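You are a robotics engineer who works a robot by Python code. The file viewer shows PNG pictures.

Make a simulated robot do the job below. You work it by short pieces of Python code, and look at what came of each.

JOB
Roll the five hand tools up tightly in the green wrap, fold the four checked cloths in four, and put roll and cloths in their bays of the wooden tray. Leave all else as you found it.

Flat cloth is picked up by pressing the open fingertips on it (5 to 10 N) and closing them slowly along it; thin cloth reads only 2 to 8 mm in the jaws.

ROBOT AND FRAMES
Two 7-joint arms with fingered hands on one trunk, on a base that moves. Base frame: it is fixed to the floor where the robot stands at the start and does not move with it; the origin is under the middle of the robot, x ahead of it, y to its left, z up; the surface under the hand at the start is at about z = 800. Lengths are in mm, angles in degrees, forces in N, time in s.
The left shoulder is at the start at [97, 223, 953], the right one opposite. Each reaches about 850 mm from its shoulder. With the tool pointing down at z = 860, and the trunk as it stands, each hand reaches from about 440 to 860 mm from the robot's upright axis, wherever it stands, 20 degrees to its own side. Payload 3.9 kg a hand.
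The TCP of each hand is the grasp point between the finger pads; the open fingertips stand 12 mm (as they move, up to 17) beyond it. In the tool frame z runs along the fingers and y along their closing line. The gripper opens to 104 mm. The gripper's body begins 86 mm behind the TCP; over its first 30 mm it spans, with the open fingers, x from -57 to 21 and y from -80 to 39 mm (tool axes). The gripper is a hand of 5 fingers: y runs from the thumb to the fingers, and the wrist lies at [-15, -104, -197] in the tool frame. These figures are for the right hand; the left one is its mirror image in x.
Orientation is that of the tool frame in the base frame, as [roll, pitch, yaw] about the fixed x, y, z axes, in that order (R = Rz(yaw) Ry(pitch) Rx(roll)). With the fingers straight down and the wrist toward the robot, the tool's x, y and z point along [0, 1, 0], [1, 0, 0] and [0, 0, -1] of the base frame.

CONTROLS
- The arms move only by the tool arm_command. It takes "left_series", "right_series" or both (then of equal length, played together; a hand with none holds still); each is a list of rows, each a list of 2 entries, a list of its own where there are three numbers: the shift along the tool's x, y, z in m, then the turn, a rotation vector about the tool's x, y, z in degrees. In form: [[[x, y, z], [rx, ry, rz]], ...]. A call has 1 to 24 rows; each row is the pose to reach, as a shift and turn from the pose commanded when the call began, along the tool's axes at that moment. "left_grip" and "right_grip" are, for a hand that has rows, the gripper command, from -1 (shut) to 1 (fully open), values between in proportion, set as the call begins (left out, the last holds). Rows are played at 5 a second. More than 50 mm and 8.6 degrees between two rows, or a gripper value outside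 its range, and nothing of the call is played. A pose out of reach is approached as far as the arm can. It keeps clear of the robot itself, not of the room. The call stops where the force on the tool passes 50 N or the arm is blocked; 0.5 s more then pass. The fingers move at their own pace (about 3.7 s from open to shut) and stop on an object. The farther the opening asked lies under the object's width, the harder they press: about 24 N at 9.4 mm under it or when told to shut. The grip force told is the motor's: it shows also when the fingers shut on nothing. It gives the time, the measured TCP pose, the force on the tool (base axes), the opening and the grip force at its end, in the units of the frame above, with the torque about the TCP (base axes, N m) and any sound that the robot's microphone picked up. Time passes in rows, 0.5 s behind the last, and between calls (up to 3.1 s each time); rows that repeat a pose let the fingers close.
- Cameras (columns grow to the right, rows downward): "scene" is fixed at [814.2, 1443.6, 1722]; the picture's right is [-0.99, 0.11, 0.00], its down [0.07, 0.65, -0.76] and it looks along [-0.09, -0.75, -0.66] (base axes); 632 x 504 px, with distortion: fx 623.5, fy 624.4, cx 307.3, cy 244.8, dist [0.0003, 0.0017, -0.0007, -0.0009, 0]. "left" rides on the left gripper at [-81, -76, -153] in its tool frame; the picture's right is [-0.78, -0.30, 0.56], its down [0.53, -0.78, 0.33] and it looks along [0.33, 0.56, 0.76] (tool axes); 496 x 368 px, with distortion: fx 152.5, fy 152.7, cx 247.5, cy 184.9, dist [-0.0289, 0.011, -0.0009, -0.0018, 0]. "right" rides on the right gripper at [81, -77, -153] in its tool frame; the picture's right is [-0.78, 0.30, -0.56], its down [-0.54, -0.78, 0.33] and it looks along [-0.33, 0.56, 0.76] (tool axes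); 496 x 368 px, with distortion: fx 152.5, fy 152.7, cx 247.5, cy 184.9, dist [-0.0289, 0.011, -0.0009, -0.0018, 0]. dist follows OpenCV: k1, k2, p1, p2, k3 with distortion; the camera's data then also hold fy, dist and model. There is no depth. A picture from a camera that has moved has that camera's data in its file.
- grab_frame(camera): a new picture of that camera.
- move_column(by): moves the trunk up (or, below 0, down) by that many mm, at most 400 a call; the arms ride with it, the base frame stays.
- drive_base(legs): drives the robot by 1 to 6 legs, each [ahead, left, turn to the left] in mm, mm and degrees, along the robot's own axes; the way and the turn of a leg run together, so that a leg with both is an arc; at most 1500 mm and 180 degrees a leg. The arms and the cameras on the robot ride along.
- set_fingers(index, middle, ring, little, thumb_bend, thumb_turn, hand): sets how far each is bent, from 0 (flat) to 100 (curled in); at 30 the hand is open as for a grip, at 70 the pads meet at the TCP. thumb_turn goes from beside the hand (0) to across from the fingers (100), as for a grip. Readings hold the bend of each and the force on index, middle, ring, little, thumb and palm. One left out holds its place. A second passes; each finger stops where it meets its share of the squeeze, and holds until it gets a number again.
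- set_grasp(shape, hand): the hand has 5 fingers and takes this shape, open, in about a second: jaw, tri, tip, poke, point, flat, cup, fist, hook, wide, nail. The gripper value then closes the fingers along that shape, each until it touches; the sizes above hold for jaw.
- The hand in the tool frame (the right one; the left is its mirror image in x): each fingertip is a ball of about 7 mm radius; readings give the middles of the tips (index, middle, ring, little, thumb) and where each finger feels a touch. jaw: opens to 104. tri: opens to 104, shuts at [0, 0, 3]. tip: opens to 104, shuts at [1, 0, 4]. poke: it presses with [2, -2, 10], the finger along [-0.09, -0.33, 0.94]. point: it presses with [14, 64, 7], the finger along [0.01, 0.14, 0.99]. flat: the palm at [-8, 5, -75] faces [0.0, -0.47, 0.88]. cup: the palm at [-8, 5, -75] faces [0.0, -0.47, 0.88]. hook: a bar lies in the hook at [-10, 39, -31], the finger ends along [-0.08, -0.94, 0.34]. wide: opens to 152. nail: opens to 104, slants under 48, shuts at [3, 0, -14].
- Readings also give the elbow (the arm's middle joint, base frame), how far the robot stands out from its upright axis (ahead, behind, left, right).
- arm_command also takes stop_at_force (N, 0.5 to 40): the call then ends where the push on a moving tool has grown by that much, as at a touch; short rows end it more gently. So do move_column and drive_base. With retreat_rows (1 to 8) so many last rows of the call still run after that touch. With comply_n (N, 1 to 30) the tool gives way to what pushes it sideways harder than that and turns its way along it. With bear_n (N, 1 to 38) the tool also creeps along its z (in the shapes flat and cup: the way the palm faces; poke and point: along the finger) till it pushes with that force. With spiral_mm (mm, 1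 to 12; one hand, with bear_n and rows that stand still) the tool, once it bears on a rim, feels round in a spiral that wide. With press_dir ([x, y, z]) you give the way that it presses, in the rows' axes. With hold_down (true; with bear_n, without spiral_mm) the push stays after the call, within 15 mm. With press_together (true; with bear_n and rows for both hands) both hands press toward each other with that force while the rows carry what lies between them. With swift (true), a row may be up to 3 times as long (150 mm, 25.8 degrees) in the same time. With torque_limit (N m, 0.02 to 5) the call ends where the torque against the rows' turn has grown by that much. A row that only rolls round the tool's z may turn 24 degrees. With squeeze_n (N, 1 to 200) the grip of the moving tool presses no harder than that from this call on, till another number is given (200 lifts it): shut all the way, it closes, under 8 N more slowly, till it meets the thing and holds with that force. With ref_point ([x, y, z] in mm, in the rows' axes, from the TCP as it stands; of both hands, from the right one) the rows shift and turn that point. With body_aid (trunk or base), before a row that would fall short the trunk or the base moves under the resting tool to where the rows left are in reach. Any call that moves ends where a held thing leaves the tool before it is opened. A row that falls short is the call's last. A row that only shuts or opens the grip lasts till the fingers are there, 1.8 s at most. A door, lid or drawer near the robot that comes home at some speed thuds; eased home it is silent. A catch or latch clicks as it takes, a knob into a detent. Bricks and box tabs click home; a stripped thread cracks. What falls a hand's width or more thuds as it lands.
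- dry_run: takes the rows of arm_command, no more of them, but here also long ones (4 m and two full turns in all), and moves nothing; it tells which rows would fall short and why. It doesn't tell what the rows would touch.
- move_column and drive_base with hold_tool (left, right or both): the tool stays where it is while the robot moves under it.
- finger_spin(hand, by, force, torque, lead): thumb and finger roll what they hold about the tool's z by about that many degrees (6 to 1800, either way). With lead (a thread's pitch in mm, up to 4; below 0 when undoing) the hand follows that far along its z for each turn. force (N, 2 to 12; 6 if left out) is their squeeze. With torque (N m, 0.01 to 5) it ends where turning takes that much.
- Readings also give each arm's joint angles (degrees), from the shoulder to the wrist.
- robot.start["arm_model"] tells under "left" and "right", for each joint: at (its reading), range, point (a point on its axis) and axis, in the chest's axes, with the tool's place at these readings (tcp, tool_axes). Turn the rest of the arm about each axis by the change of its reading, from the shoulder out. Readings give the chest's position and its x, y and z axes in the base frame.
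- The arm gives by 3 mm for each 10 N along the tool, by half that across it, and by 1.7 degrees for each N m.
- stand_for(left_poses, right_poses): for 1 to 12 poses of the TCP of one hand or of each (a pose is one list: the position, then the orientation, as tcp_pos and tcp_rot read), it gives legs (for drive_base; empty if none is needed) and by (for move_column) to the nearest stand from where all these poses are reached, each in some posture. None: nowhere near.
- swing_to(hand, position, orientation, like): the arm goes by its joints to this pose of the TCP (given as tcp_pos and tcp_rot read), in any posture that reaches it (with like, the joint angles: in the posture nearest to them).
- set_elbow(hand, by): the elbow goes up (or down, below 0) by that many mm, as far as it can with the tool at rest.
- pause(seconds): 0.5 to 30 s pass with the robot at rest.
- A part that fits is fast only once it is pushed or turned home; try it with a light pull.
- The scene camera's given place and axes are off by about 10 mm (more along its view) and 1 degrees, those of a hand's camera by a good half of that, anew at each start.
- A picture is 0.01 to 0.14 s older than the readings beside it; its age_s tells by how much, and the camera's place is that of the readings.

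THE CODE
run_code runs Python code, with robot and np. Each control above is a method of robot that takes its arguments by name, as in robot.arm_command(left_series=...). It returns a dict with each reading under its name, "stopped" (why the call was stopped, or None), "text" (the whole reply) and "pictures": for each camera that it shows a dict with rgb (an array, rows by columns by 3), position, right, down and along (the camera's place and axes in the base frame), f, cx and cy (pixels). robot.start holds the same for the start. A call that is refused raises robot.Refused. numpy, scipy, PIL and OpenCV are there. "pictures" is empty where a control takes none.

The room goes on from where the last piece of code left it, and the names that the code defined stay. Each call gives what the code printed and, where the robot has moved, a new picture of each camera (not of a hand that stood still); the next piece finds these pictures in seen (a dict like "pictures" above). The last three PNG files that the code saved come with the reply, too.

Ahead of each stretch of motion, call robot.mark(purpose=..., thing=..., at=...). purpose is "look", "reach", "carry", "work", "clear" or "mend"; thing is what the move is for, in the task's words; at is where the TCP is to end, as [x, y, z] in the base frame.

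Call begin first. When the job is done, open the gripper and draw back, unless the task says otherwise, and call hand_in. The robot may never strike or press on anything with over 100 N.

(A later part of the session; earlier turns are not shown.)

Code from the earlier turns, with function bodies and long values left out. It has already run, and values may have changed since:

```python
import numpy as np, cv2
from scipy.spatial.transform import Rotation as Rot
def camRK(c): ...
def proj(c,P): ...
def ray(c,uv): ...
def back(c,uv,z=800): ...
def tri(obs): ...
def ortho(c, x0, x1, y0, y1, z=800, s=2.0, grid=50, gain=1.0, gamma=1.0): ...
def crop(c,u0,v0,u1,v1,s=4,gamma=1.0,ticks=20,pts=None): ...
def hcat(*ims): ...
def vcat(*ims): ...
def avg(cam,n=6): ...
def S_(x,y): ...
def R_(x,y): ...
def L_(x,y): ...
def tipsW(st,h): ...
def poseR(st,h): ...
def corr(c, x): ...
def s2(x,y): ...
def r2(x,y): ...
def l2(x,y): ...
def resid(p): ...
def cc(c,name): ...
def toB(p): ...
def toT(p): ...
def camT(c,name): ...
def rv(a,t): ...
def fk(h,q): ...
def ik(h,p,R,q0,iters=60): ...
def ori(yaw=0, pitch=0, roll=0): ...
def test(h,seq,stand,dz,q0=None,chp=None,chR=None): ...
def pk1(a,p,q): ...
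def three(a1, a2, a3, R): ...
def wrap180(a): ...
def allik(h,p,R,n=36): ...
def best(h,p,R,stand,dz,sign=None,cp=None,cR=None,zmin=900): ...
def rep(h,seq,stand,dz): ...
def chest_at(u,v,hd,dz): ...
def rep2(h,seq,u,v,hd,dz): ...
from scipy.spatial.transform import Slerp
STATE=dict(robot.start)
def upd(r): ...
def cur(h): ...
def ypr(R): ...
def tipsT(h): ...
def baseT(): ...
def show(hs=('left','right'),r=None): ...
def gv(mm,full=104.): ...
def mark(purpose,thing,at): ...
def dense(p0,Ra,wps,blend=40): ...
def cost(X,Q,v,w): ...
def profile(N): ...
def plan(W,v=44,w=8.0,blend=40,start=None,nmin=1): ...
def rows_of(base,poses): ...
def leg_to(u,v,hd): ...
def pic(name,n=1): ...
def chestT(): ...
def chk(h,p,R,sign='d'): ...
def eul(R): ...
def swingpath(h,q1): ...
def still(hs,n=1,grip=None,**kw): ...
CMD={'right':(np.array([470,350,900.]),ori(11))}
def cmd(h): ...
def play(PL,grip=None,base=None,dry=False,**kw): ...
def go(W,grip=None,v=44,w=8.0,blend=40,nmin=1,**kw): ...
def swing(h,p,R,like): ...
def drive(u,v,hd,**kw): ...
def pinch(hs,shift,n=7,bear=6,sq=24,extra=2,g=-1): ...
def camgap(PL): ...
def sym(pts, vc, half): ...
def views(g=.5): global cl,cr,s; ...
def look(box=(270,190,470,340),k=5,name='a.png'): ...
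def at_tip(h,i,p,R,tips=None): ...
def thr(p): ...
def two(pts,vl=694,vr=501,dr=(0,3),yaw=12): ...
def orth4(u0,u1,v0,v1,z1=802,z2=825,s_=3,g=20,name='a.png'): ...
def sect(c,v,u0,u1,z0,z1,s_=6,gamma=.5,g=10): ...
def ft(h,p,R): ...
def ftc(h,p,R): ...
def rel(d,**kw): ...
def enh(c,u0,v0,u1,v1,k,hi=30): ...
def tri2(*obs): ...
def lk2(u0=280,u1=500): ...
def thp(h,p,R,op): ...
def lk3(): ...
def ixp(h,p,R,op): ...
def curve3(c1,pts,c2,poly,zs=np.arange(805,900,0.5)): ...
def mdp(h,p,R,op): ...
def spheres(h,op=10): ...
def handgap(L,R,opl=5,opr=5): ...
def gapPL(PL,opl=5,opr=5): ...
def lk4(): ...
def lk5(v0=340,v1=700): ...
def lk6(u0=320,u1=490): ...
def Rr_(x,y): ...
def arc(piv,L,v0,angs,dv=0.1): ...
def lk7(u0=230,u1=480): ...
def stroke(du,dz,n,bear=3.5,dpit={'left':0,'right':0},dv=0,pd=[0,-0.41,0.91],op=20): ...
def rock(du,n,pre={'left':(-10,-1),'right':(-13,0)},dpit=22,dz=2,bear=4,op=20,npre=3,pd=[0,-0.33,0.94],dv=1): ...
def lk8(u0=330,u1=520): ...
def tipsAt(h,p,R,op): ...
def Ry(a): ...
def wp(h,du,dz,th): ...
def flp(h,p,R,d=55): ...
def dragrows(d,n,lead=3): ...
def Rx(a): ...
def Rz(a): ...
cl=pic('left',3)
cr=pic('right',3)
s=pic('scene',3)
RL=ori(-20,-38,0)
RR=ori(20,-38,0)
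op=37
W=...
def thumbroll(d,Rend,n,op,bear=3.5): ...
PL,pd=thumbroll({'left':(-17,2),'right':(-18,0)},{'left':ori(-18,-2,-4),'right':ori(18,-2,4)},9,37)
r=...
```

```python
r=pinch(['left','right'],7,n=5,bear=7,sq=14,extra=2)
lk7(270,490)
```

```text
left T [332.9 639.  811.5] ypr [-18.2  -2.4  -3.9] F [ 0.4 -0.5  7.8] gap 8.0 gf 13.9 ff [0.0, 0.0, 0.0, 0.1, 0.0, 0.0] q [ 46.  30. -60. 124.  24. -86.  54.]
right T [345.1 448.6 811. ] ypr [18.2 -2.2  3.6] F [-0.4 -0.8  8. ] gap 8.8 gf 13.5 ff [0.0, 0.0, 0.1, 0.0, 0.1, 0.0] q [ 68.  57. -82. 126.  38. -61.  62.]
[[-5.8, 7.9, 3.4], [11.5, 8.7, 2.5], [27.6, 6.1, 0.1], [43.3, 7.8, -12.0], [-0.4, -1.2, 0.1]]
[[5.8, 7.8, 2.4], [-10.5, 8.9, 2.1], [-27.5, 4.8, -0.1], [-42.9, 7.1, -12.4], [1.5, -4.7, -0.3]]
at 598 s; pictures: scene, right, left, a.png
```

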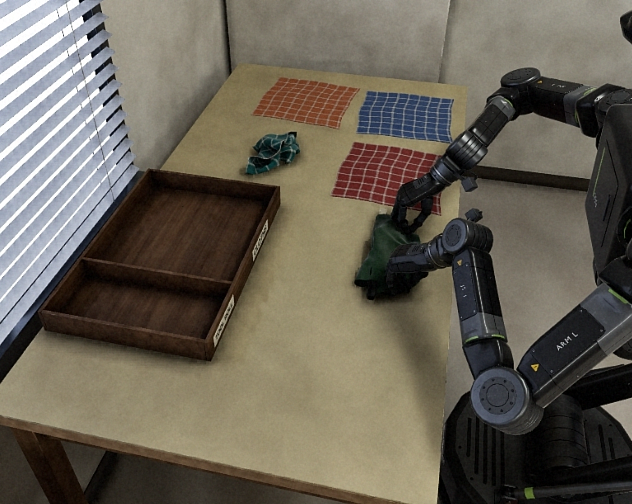

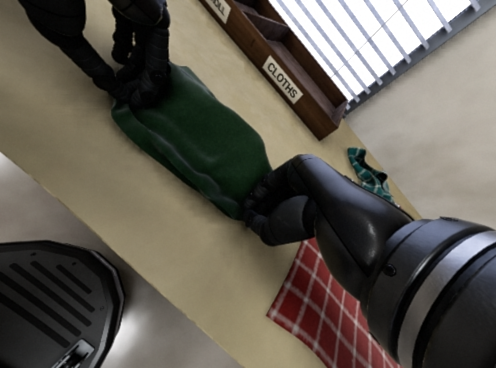

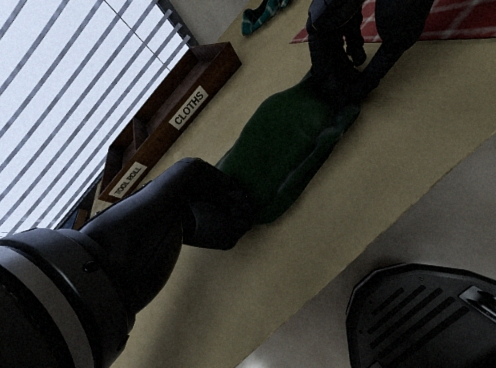

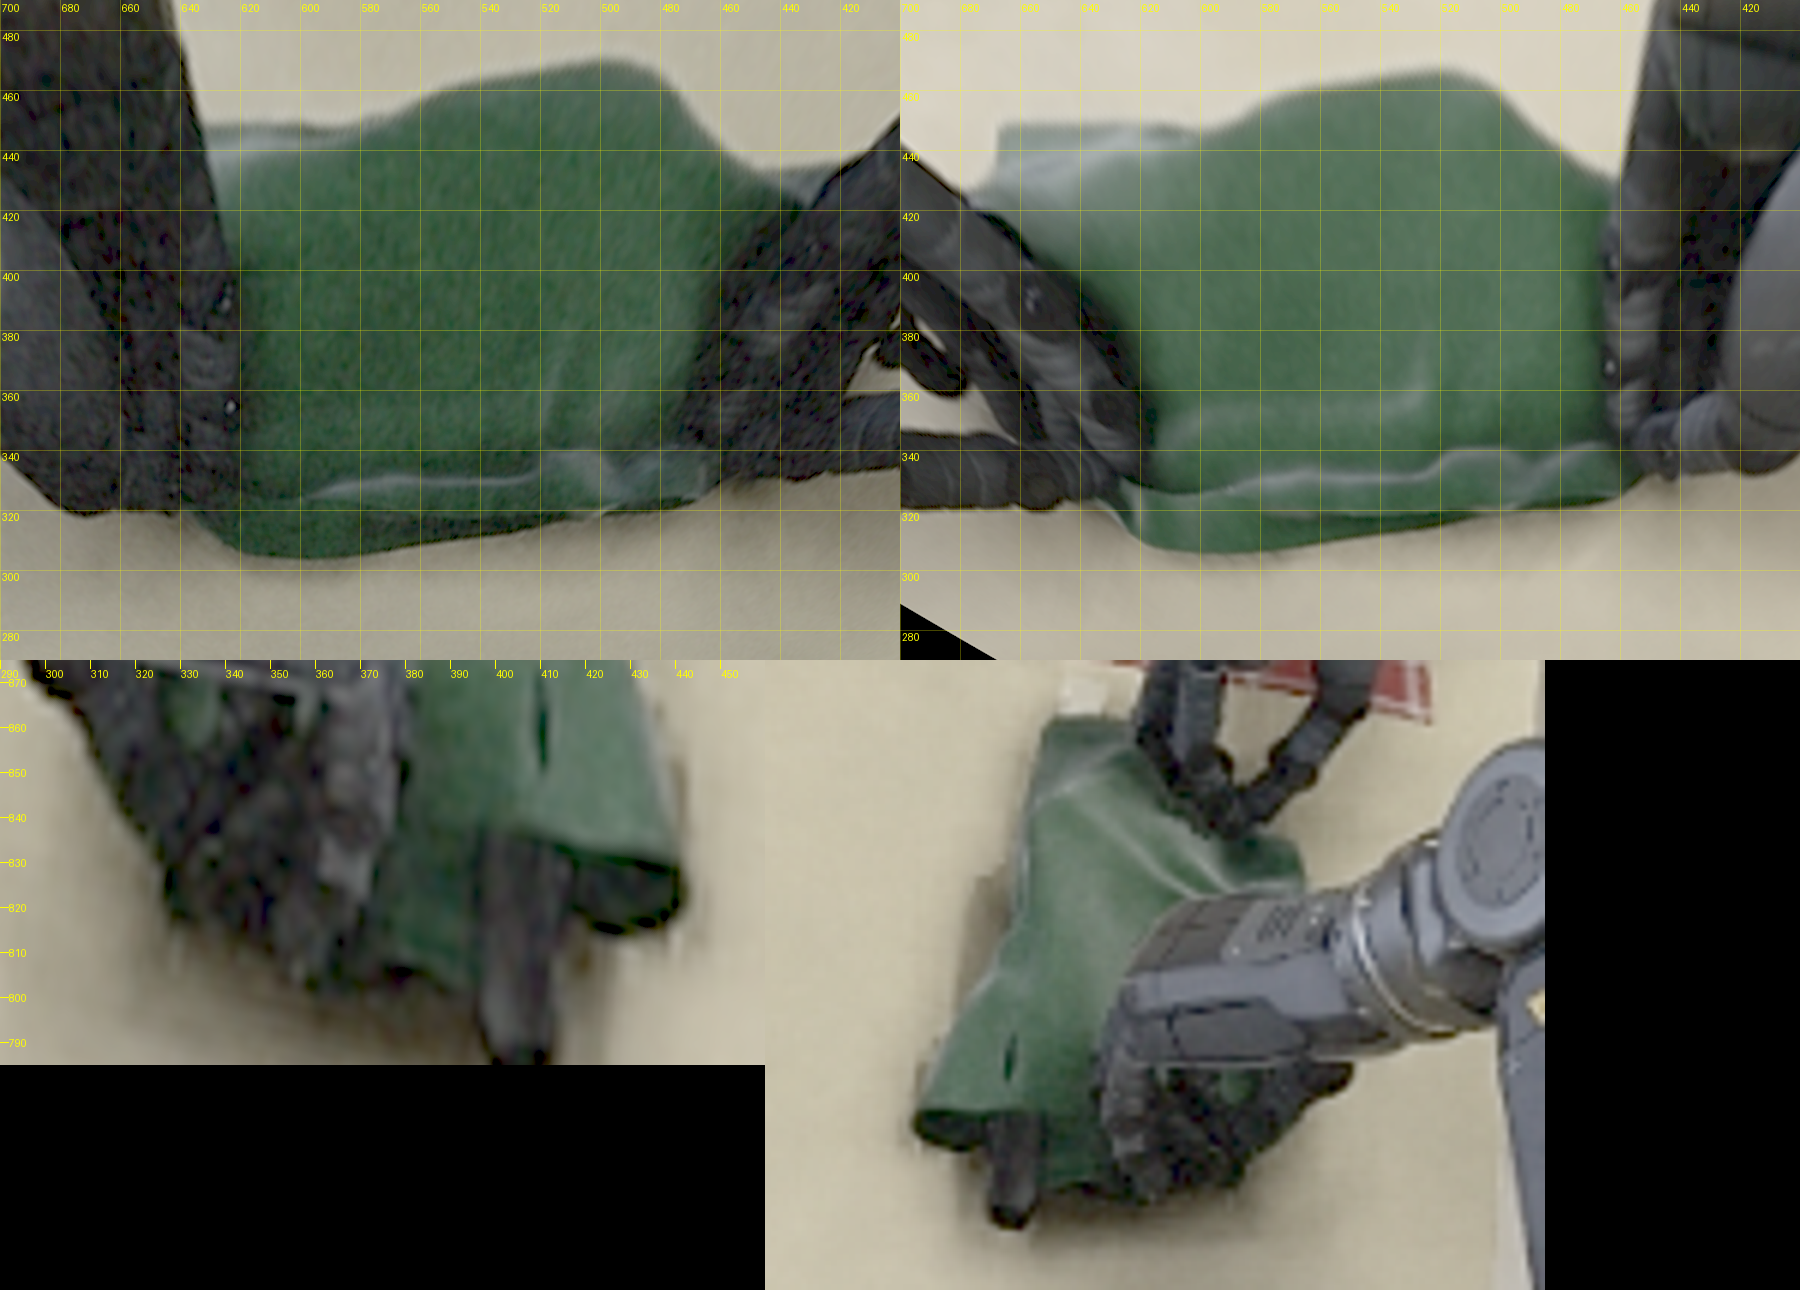

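```python
mark('mend','green wrap',(540,448,850))
pl,Rl=cur('left'); pr,Rq=cur('right')
W={'left':[(pl+np.array([3,0,35]),Rl),(np.array([385,642,890.]),Rl),(np.array([450,644,905.]),Rl),(np.array([520,645,885.]),Rl),(np.array([552,645,850.]),Rl)],
   'right':[(pr+np.array([3,0,35]),Rq),(np.array([390,448,885.]),Rq),(np.array([448,448,898.]),Rq),(np.array([510,448,880.]),Rq),(np.array([538,448,850.]),Rq)]}
PL=plan(W,v=22,blend=30)
print(len(PL['left']),gapPL(PL))
r=play(PL); print(STATE['left_fingertips'],STATE['right_fingertips'])
def lk9(u0,u1,v0=380,v1=720,z=808,sc=2.6,n=3):
    global cl,cr,s
    cl=pic('left',n); cr=pic('right',n); s=pic('scene',n)
    vcat(hcat(ortho(cl,u0,u1,v0,v1,z=z,s=sc,gamma=.42,grid=20),ortho(cr,u0,u1,v0,v1,z=z,s=sc,gamma=.42,grid=20)),hcat(ortho(s,u0,u1,v0,v1,z=z,s=sc,gamma=.45,grid=20),crop(s,270,190,440,320,s=5,gamma=.45,ticks=0))).save('a.png')
lk9(330,600)
```

```text
15 (np.float64(63.5), 34, 34)
STOPPED: stopped in row 5 (right hand): the held thing left the tool; the commanded pose is now the measured one
left T [371.5 641.3 872.6] ypr [-18.2  -1.8  -3.9] F [-0.1 -0.3 -0.2] gap 6.6 gf 14.3 ff [0.0, 0.0, 0.0, 0.1, 0.0, 0.1] q [ 55.  28. -54. 120.  34. -91.  50.]
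right T [377.3 448.3 867.2] ypr [18.1 -1.8  3.7] F [-0.1 -0.3 -0.3] gap 0.0 gf 6.0 ff [0.0, 0.0, 0.0, 0.0, 0.1, 0.1] q [ 76.  55. -78. 123.  50. -65.  55.]
[[-5.8, 7.9, 3.4], [11.1, 6.2, 1.9], [28.9, 3.7, 0.4], [43.2, 7.6, -12.1], [0.2, 0.4, -1.6]] [[7.3, 5.8, 5.8], [-11.4, 5.6, 4.1], [-27.3, 1.4, 0.5], [-43.0, 2.5, -12.2], [-0.7, -5.9, 3.9]]
at 599 s; pictures: scene, right, left, a.png
```

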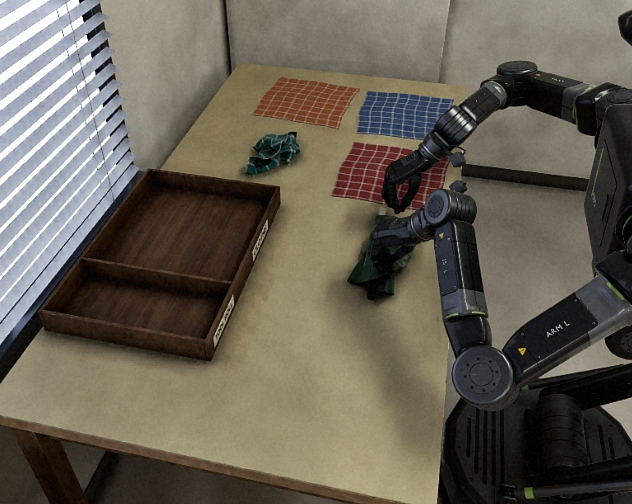

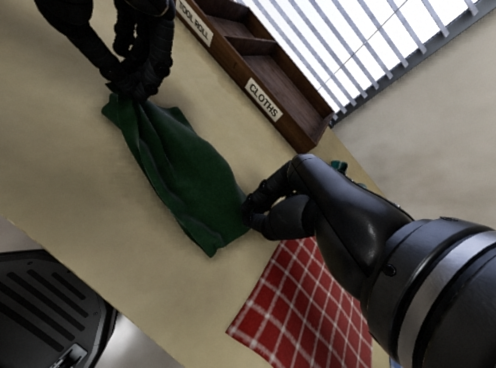

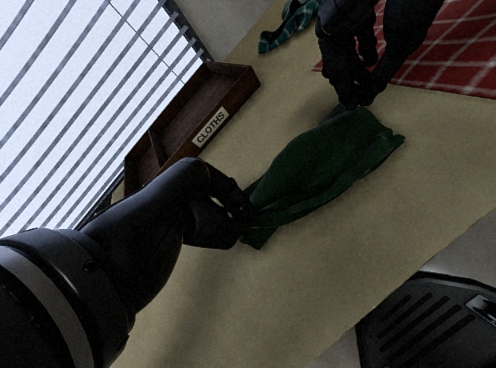

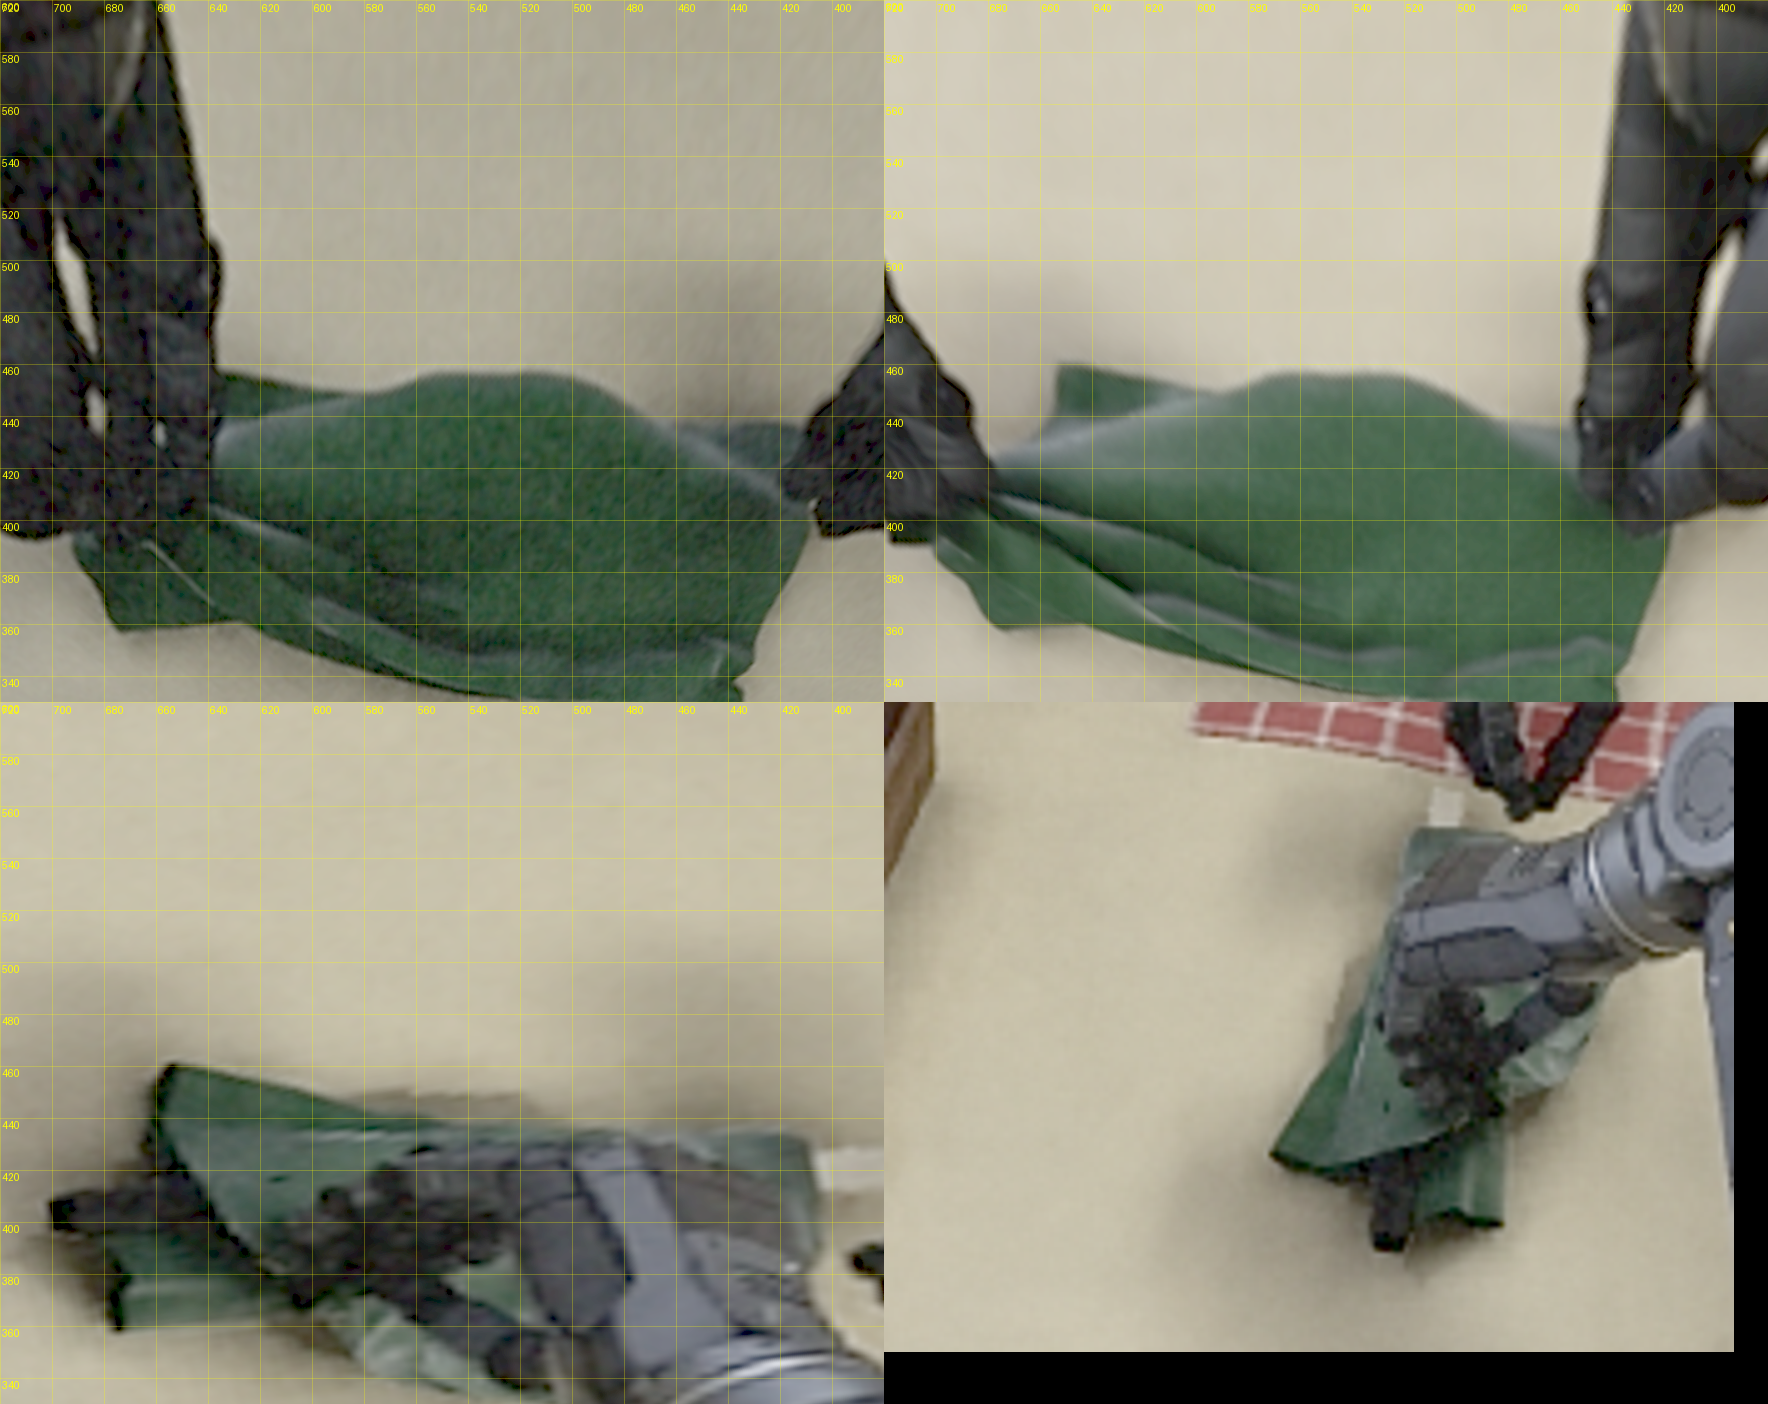

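```python
mark('mend','green wrap',(300,500,840))
CMD.clear()
pl,Rl=cur('left'); pr,Rq=cur('right')
W={'left':[(np.array([410,638,900.]),Rl),(np.array([455,634,912.]),Rl)],
   'right':[(np.array([335,460,872.]),ori(18,-20,2)),(np.array([305,492,845.]),ori(16,-40,0))]}
PL=plan(W,v=20,w=7,blend=30)
print(len(PL['left']),gapPL(PL,5,25))
r=play(PL,dry=True)
if 'every row is in reach' in r['text']:
    r=play(PL,grip={'right':gv(26)}); print(tipsT('right'))
    views()
    vcat(hcat(crop(cl,200,100,440,310,s=3.8,gamma=.4,ticks=0),crop(cr,90,60,330,270,s=3.8,gamma=.4,ticks=0)),hcat(ortho(cl,290,500,380,720,z=808,s=2.6,gamma=.42,grid=20),crop(s,320,190,460,310,s=5,gamma=.45,ticks=0))).save('a.png')
```

```text
7 (np.float64(66.7), 34, 34)
dry 7 every row is in reach
left fingertips at the last pose, as now bent (base frame): [[630.0, 453.0, 910.0], [639.0, 468.0, 910.0], [647.0, 483.0, 911.0], [659.0, 494.0, 922.0], [627.0, 463.0, 914.0]]
right fingertips at the last pose, as now bent (base frame): [[448.0, 380.0, 845.0], [446.0, 363.0, 845.0], [442.0, 347.0, 847.0], [436.0, 331.0, 858.0], [438.0, 374.0, 839.0]]
left T [453.7 633.9 912.5] ypr [-18.2  -2.   -3.9] F [-0.1  0.3 -0.1] gap 6.6 gf 14.2 ff [0.0, 0.1, 0.0, 0.1, 0.0, 0.0] q [ 64.  22. -51. 102.  40. -88.  41.]
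right T [304.8 492.2 845. ] ypr [ 15.8 -40.    0.3] F [-1.4 -0.3 -1.5] gap 25.2 gf 0.0 ff [0.0, 0.0, 0.0, 0.1, 0.0, 0.0] q [ 42.  55. -86. 141. -36. -70.  87.]
[[319.5 503.1 854.5]
 [324.7 485.8 854.8]
 [327.9 469.2 858.1]
 [326.2 452.6 867.9]
 [291.3 488.5 829.3]]
at 601 s; pictures: scene, right, left, a.png
```

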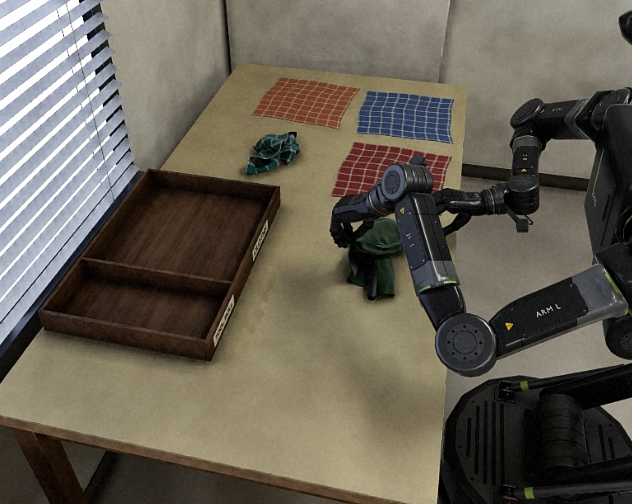

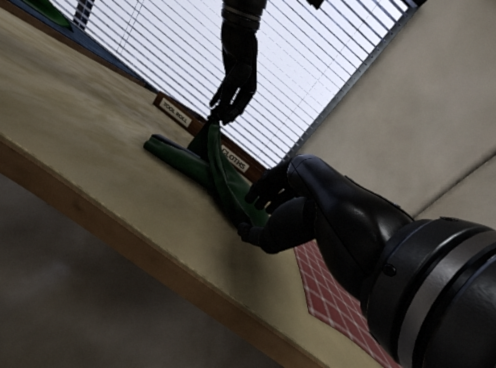

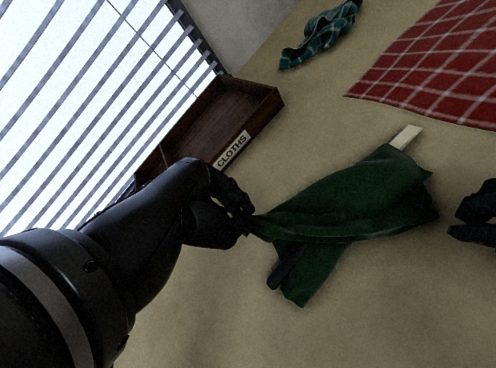

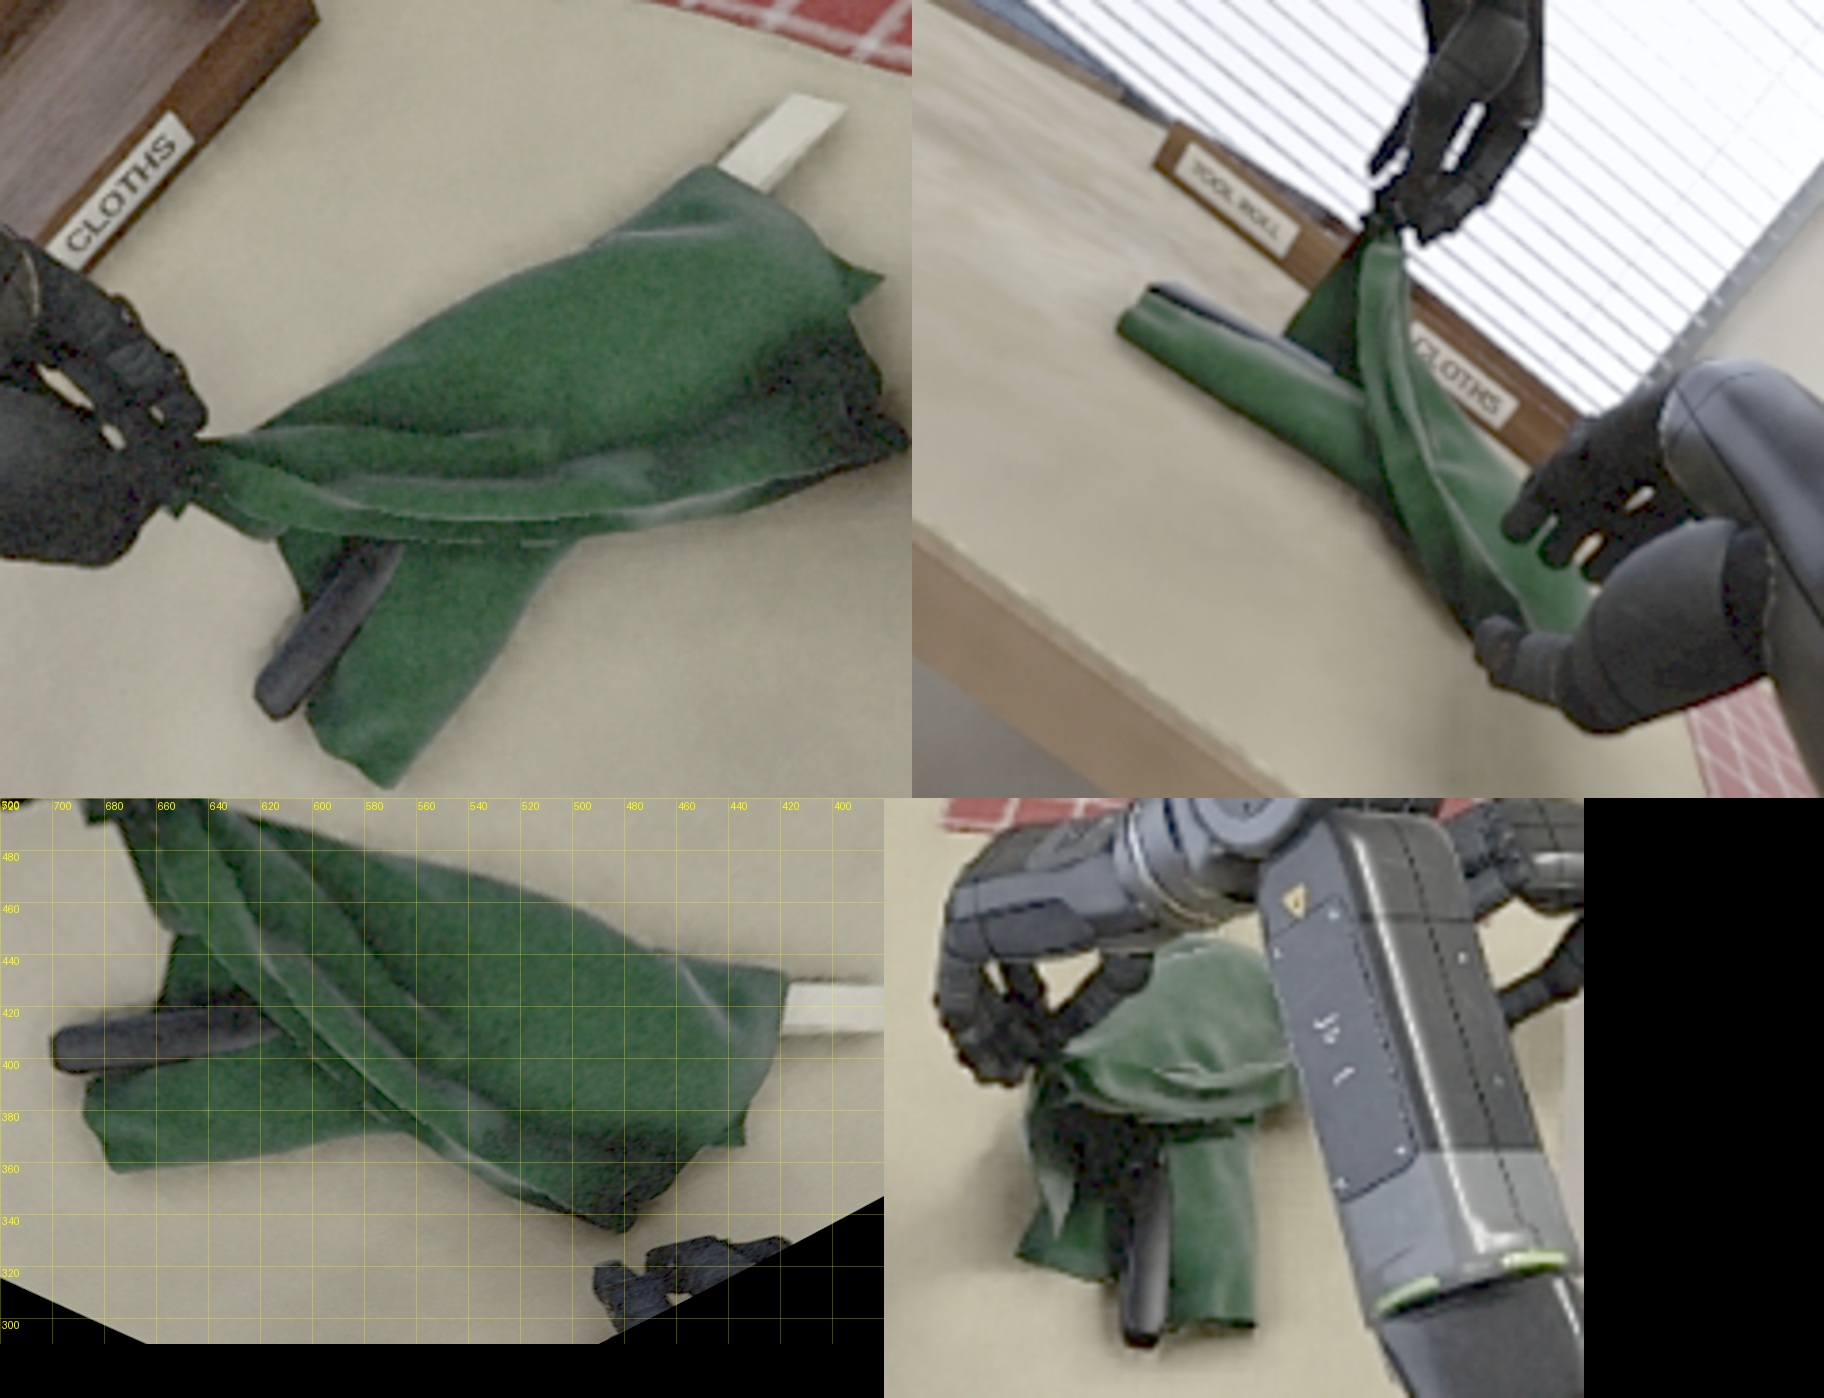

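```python
pl,Rl=cmd('left'); pr,Rq=cmd('right')
W={'left':[(np.array([505,640,905.]),Rl),(np.array([545,650,875.]),Rl)],
   'right':[(np.array([335,500,862.]),ori(16,-40,0))]}
r=go(W,v=18,blend=30); print(tipsT('right'))
views()
vcat(hcat(crop(cl,200,100,460,330,s=3.5,gamma=.4,ticks=0),crop(cr,90,60,330,290,s=3.5,gamma=.4,ticks=0)),hcat(ortho(cl,330,570,380,720,z=825,s=2.6,gamma=.42,grid=20),ortho(s,330,570,380,720,z=825,s=2.6,gamma=.42,grid=20))).save('a.png')
```

```text
left T [543.6 649.6 874.8] ypr [-18.2  -1.9  -3.9] F [-0.3  0.  -0.1] gap 6.6 gf 14.2 ff [0.0, 0.1, 0.1, 0.0, 0.0, 0.0] q [ 66.  17. -50.  79.  40. -74.  28.]
right T [334.5 499.9 862.6] ypr [ 15.8 -40.    0.3] F [-1.4 -0.3 -1.1] gap 25.2 gf 0.0 ff [0.0, 0.0, 0.0, 0.0, 0.1, 0.1] q [ 47.  52. -82. 139. -28. -69.  84.]
[[349.1 510.9 872.1]
 [354.3 493.5 872.4]
 [357.6 477.  875.7]
 [355.8 460.3 885.5]
 [321.  496.2 846.9]]
at 603 s; pictures: scene, right, left, a.png
```

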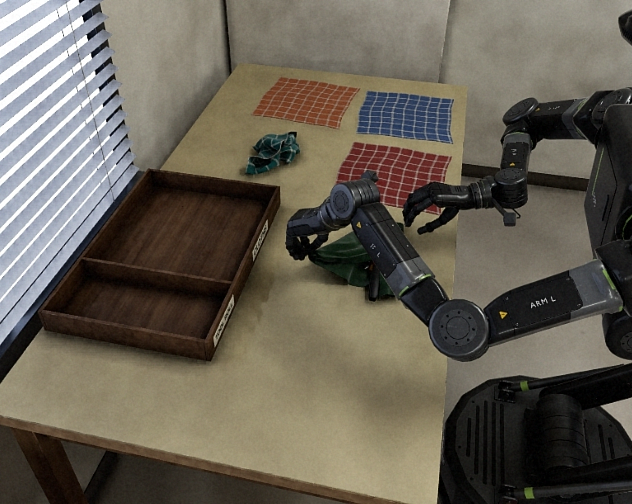

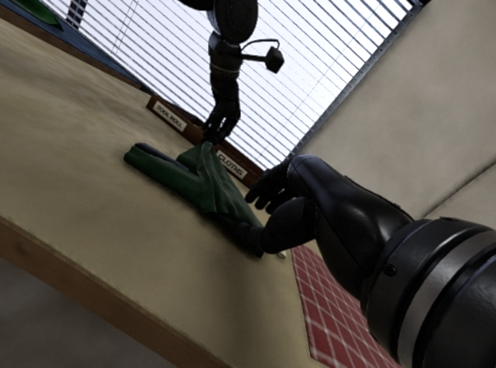

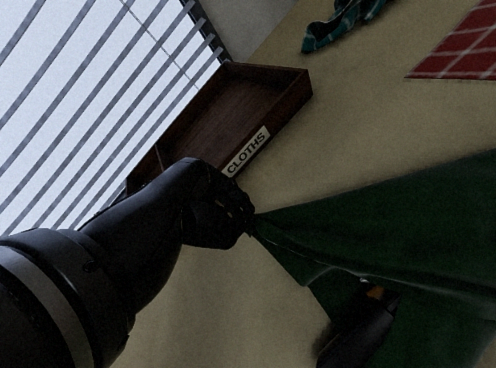

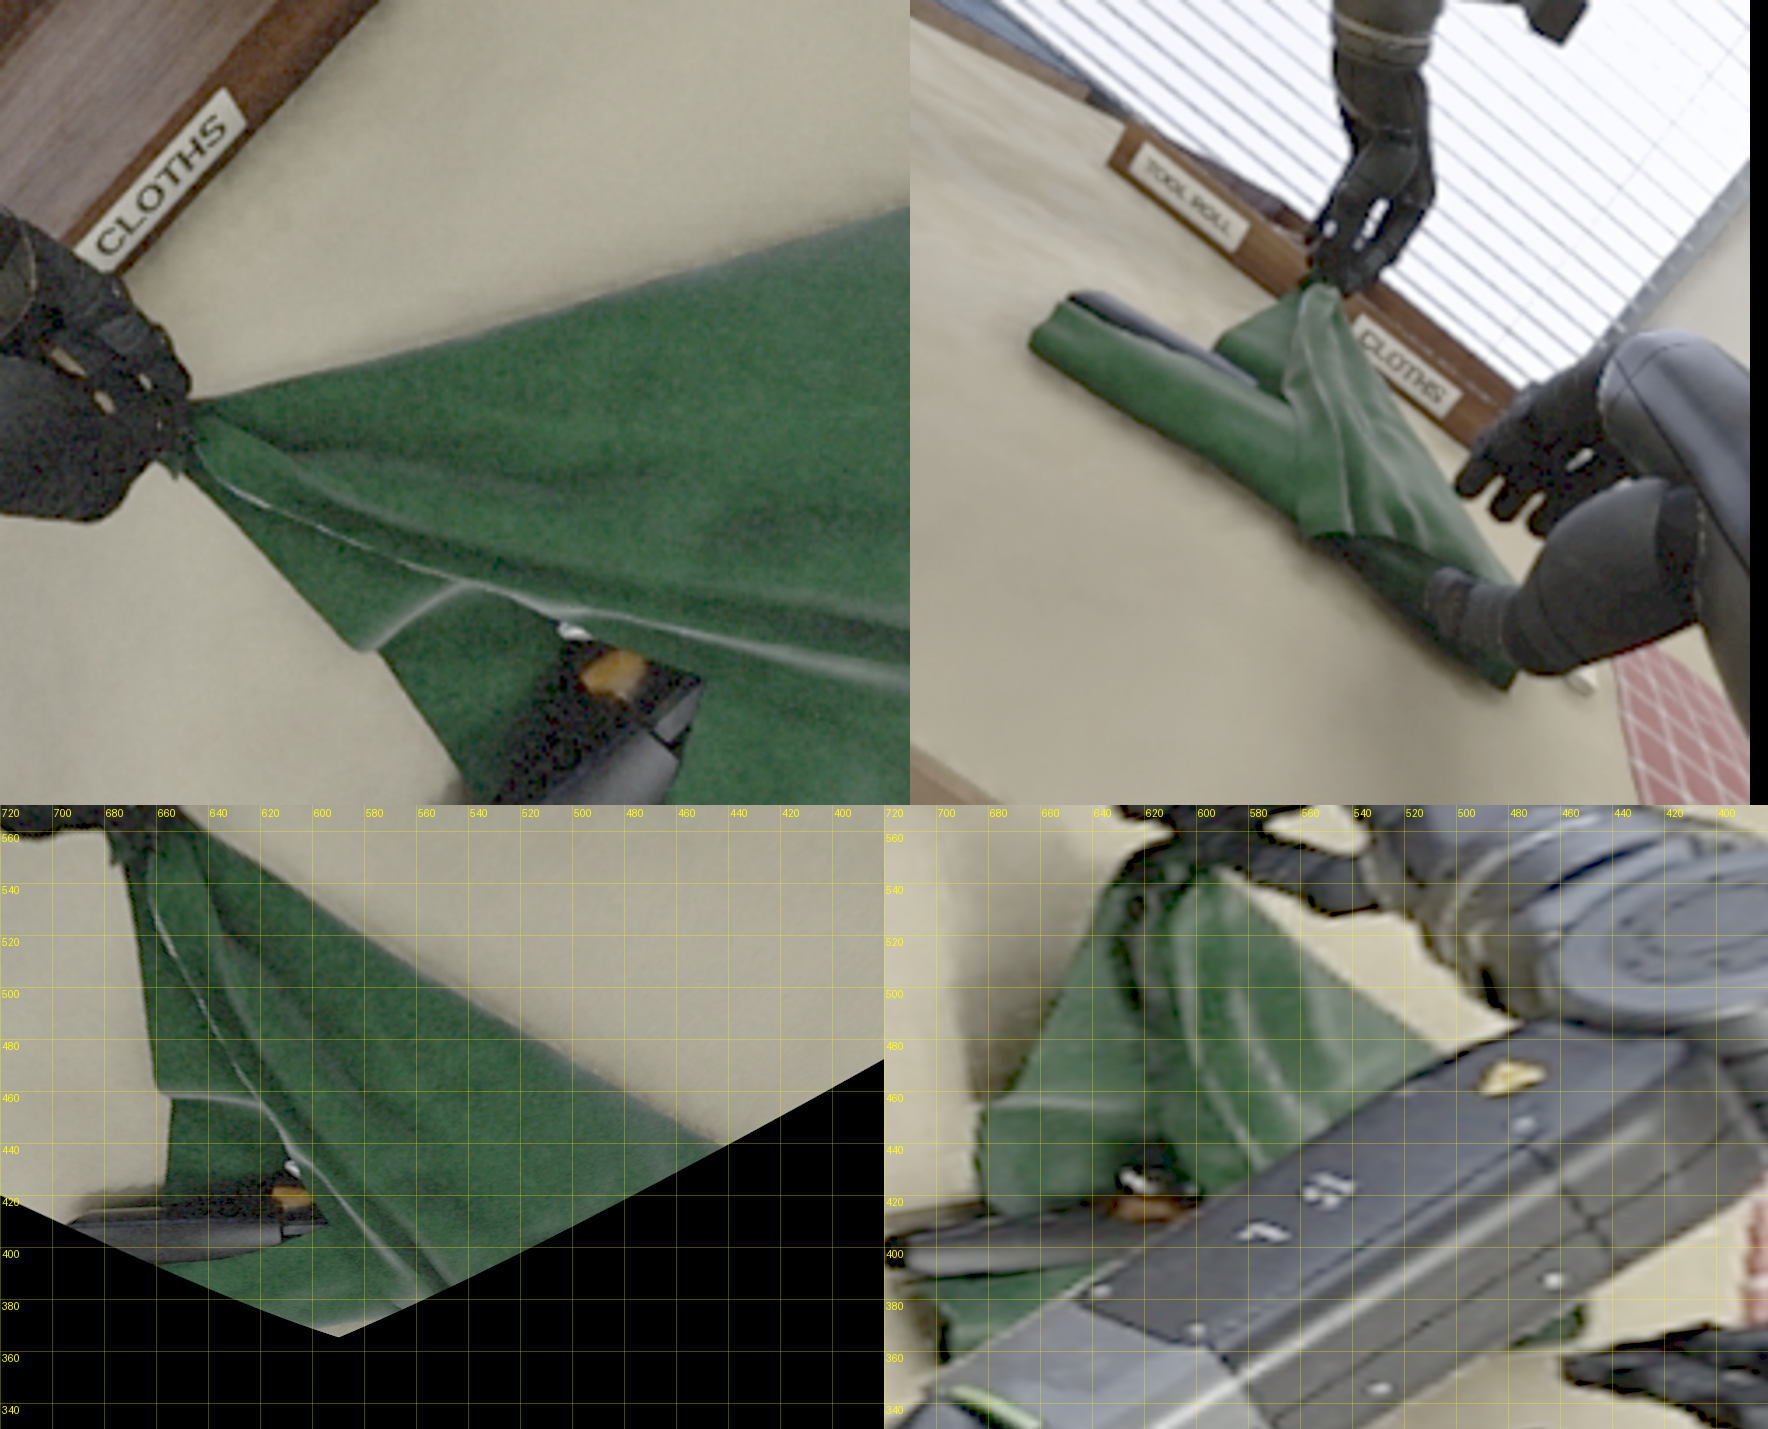

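```python
cr=pic('right',6); s=pic('scene',4)
hcat(crop(cr,170,150,300,280,s=7,gamma=.35,ticks=10),crop(s,340,200,440,310,s=8,gamma=.4,ticks=10)).save('a.png')
for px in ((203.7,214.3),(221.4,213.4),(235.7,220)):
    print(px,[back(cr,px,z).round() for z in (804,812,820,828,836)])
print(cr['position'])
```

```text
(203.7, 214.3) [array([[367., 544., 804.]]), array([[354., 544., 812.]]), array([[342., 543., 820.]]), array([[329., 543., 828.]]), array([[316., 542., 836.]])]
(221.4, 213.4) [array([[403., 523., 804.]]), array([[388., 524., 812.]]), array([[373., 524., 820.]]), array([[358., 525., 828.]]), array([[342., 526., 836.]])]
(235.7, 220) [array([[416., 494., 804.]]), array([[400., 497., 812.]]), array([[384., 499., 820.]]), array([[368., 502., 828.]]), array([[352., 505., 836.]])]
[162.7 534.4 931. ]
at 603 s; pictures: a.png
```

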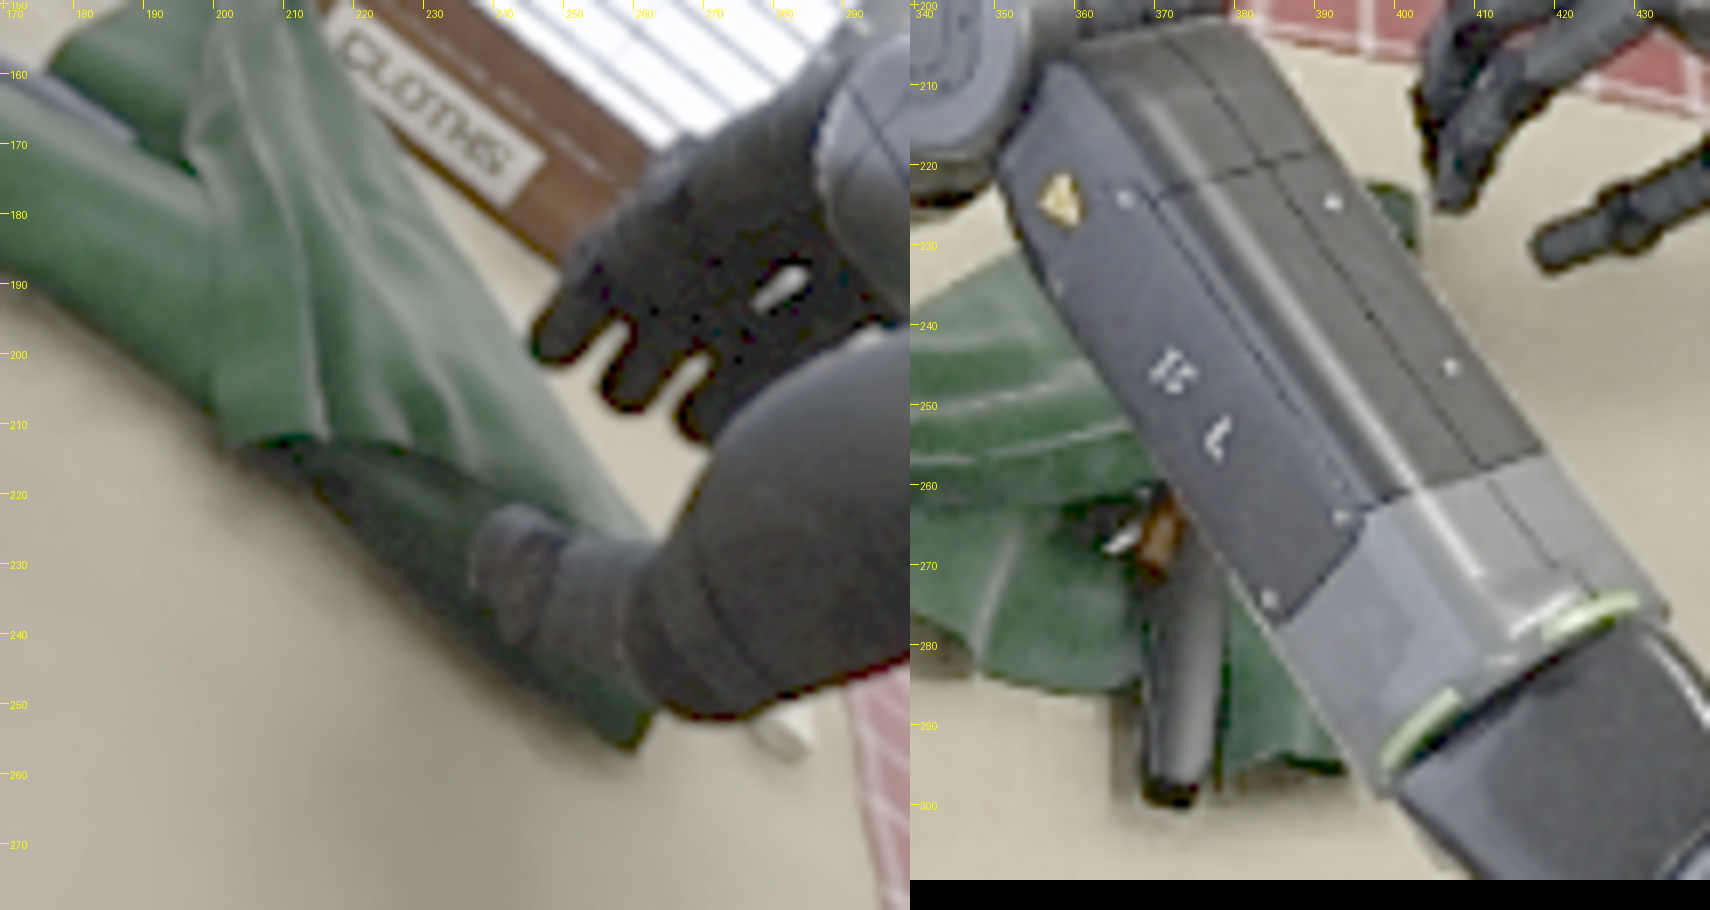

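```python
mark('mend','green wrap',(385,560,865))
Rq=ori(50,-42,0); op=45
W={'right':[thp('right',(345,492,830),ori(38,-42,0),36),thp('right',(358,508,811.5),Rq,op)]}
PL=plan(W,v=14,w=7,blend=12,start={'right':cmd('right')})
P2=plan({'right':[thp('right',(363,534,811),Rq,op),thp('right',(366,546,828),Rq,op),thp('right',(376,553,848),Rq,op)]},v=9,blend=8,start={'right':PL['right'][-1]})
PL={'right':PL['right']+P2['right']}
print(len(PL['right']),gapPL(PL,5,45))
r=play(PL,dry=True)
if 'every row is in reach' in r['text']:
    r=play(PL,grip={'right':gv(45)}); print(tipsT('right'))
    views()
    hcat(crop(cr,130,110,330,290,s=4.5,gamma=.35,ticks=0),crop(cl,300,130,496,368,s=3.5,gamma=.35,ticks=0)).save('a.png')
```

```text
17 (np.float64(85.0), 34, 7)
dry 17 every row is in reach
right fingertips at the last pose, as now bent (base frame): [[557.0, 435.0, 881.0], [566.0, 420.0, 881.0], [572.0, 405.0, 884.0], [575.0, 389.0, 895.0], [533.0, 413.0, 855.0]]
right T [388.5 568.4 870.9] ypr [ 49.8 -41.8   0.1] F [-1.1  0.1 -1.6] gap 44.1 gf 0.0 ff [0.0, 0.1, 0.0, 0.1, 0.0, 0.0] q [ 68.  52. -91. 118. -24. -19.  92.]
[[400.1 591.4 886.8]
 [412.3 580.1 887.2]
 [424.7 567.8 891.3]
 [431.  553.2 901. ]
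 [375.1 552.7 848.3]]
at 607 s; pictures: scene, right, a.png
```

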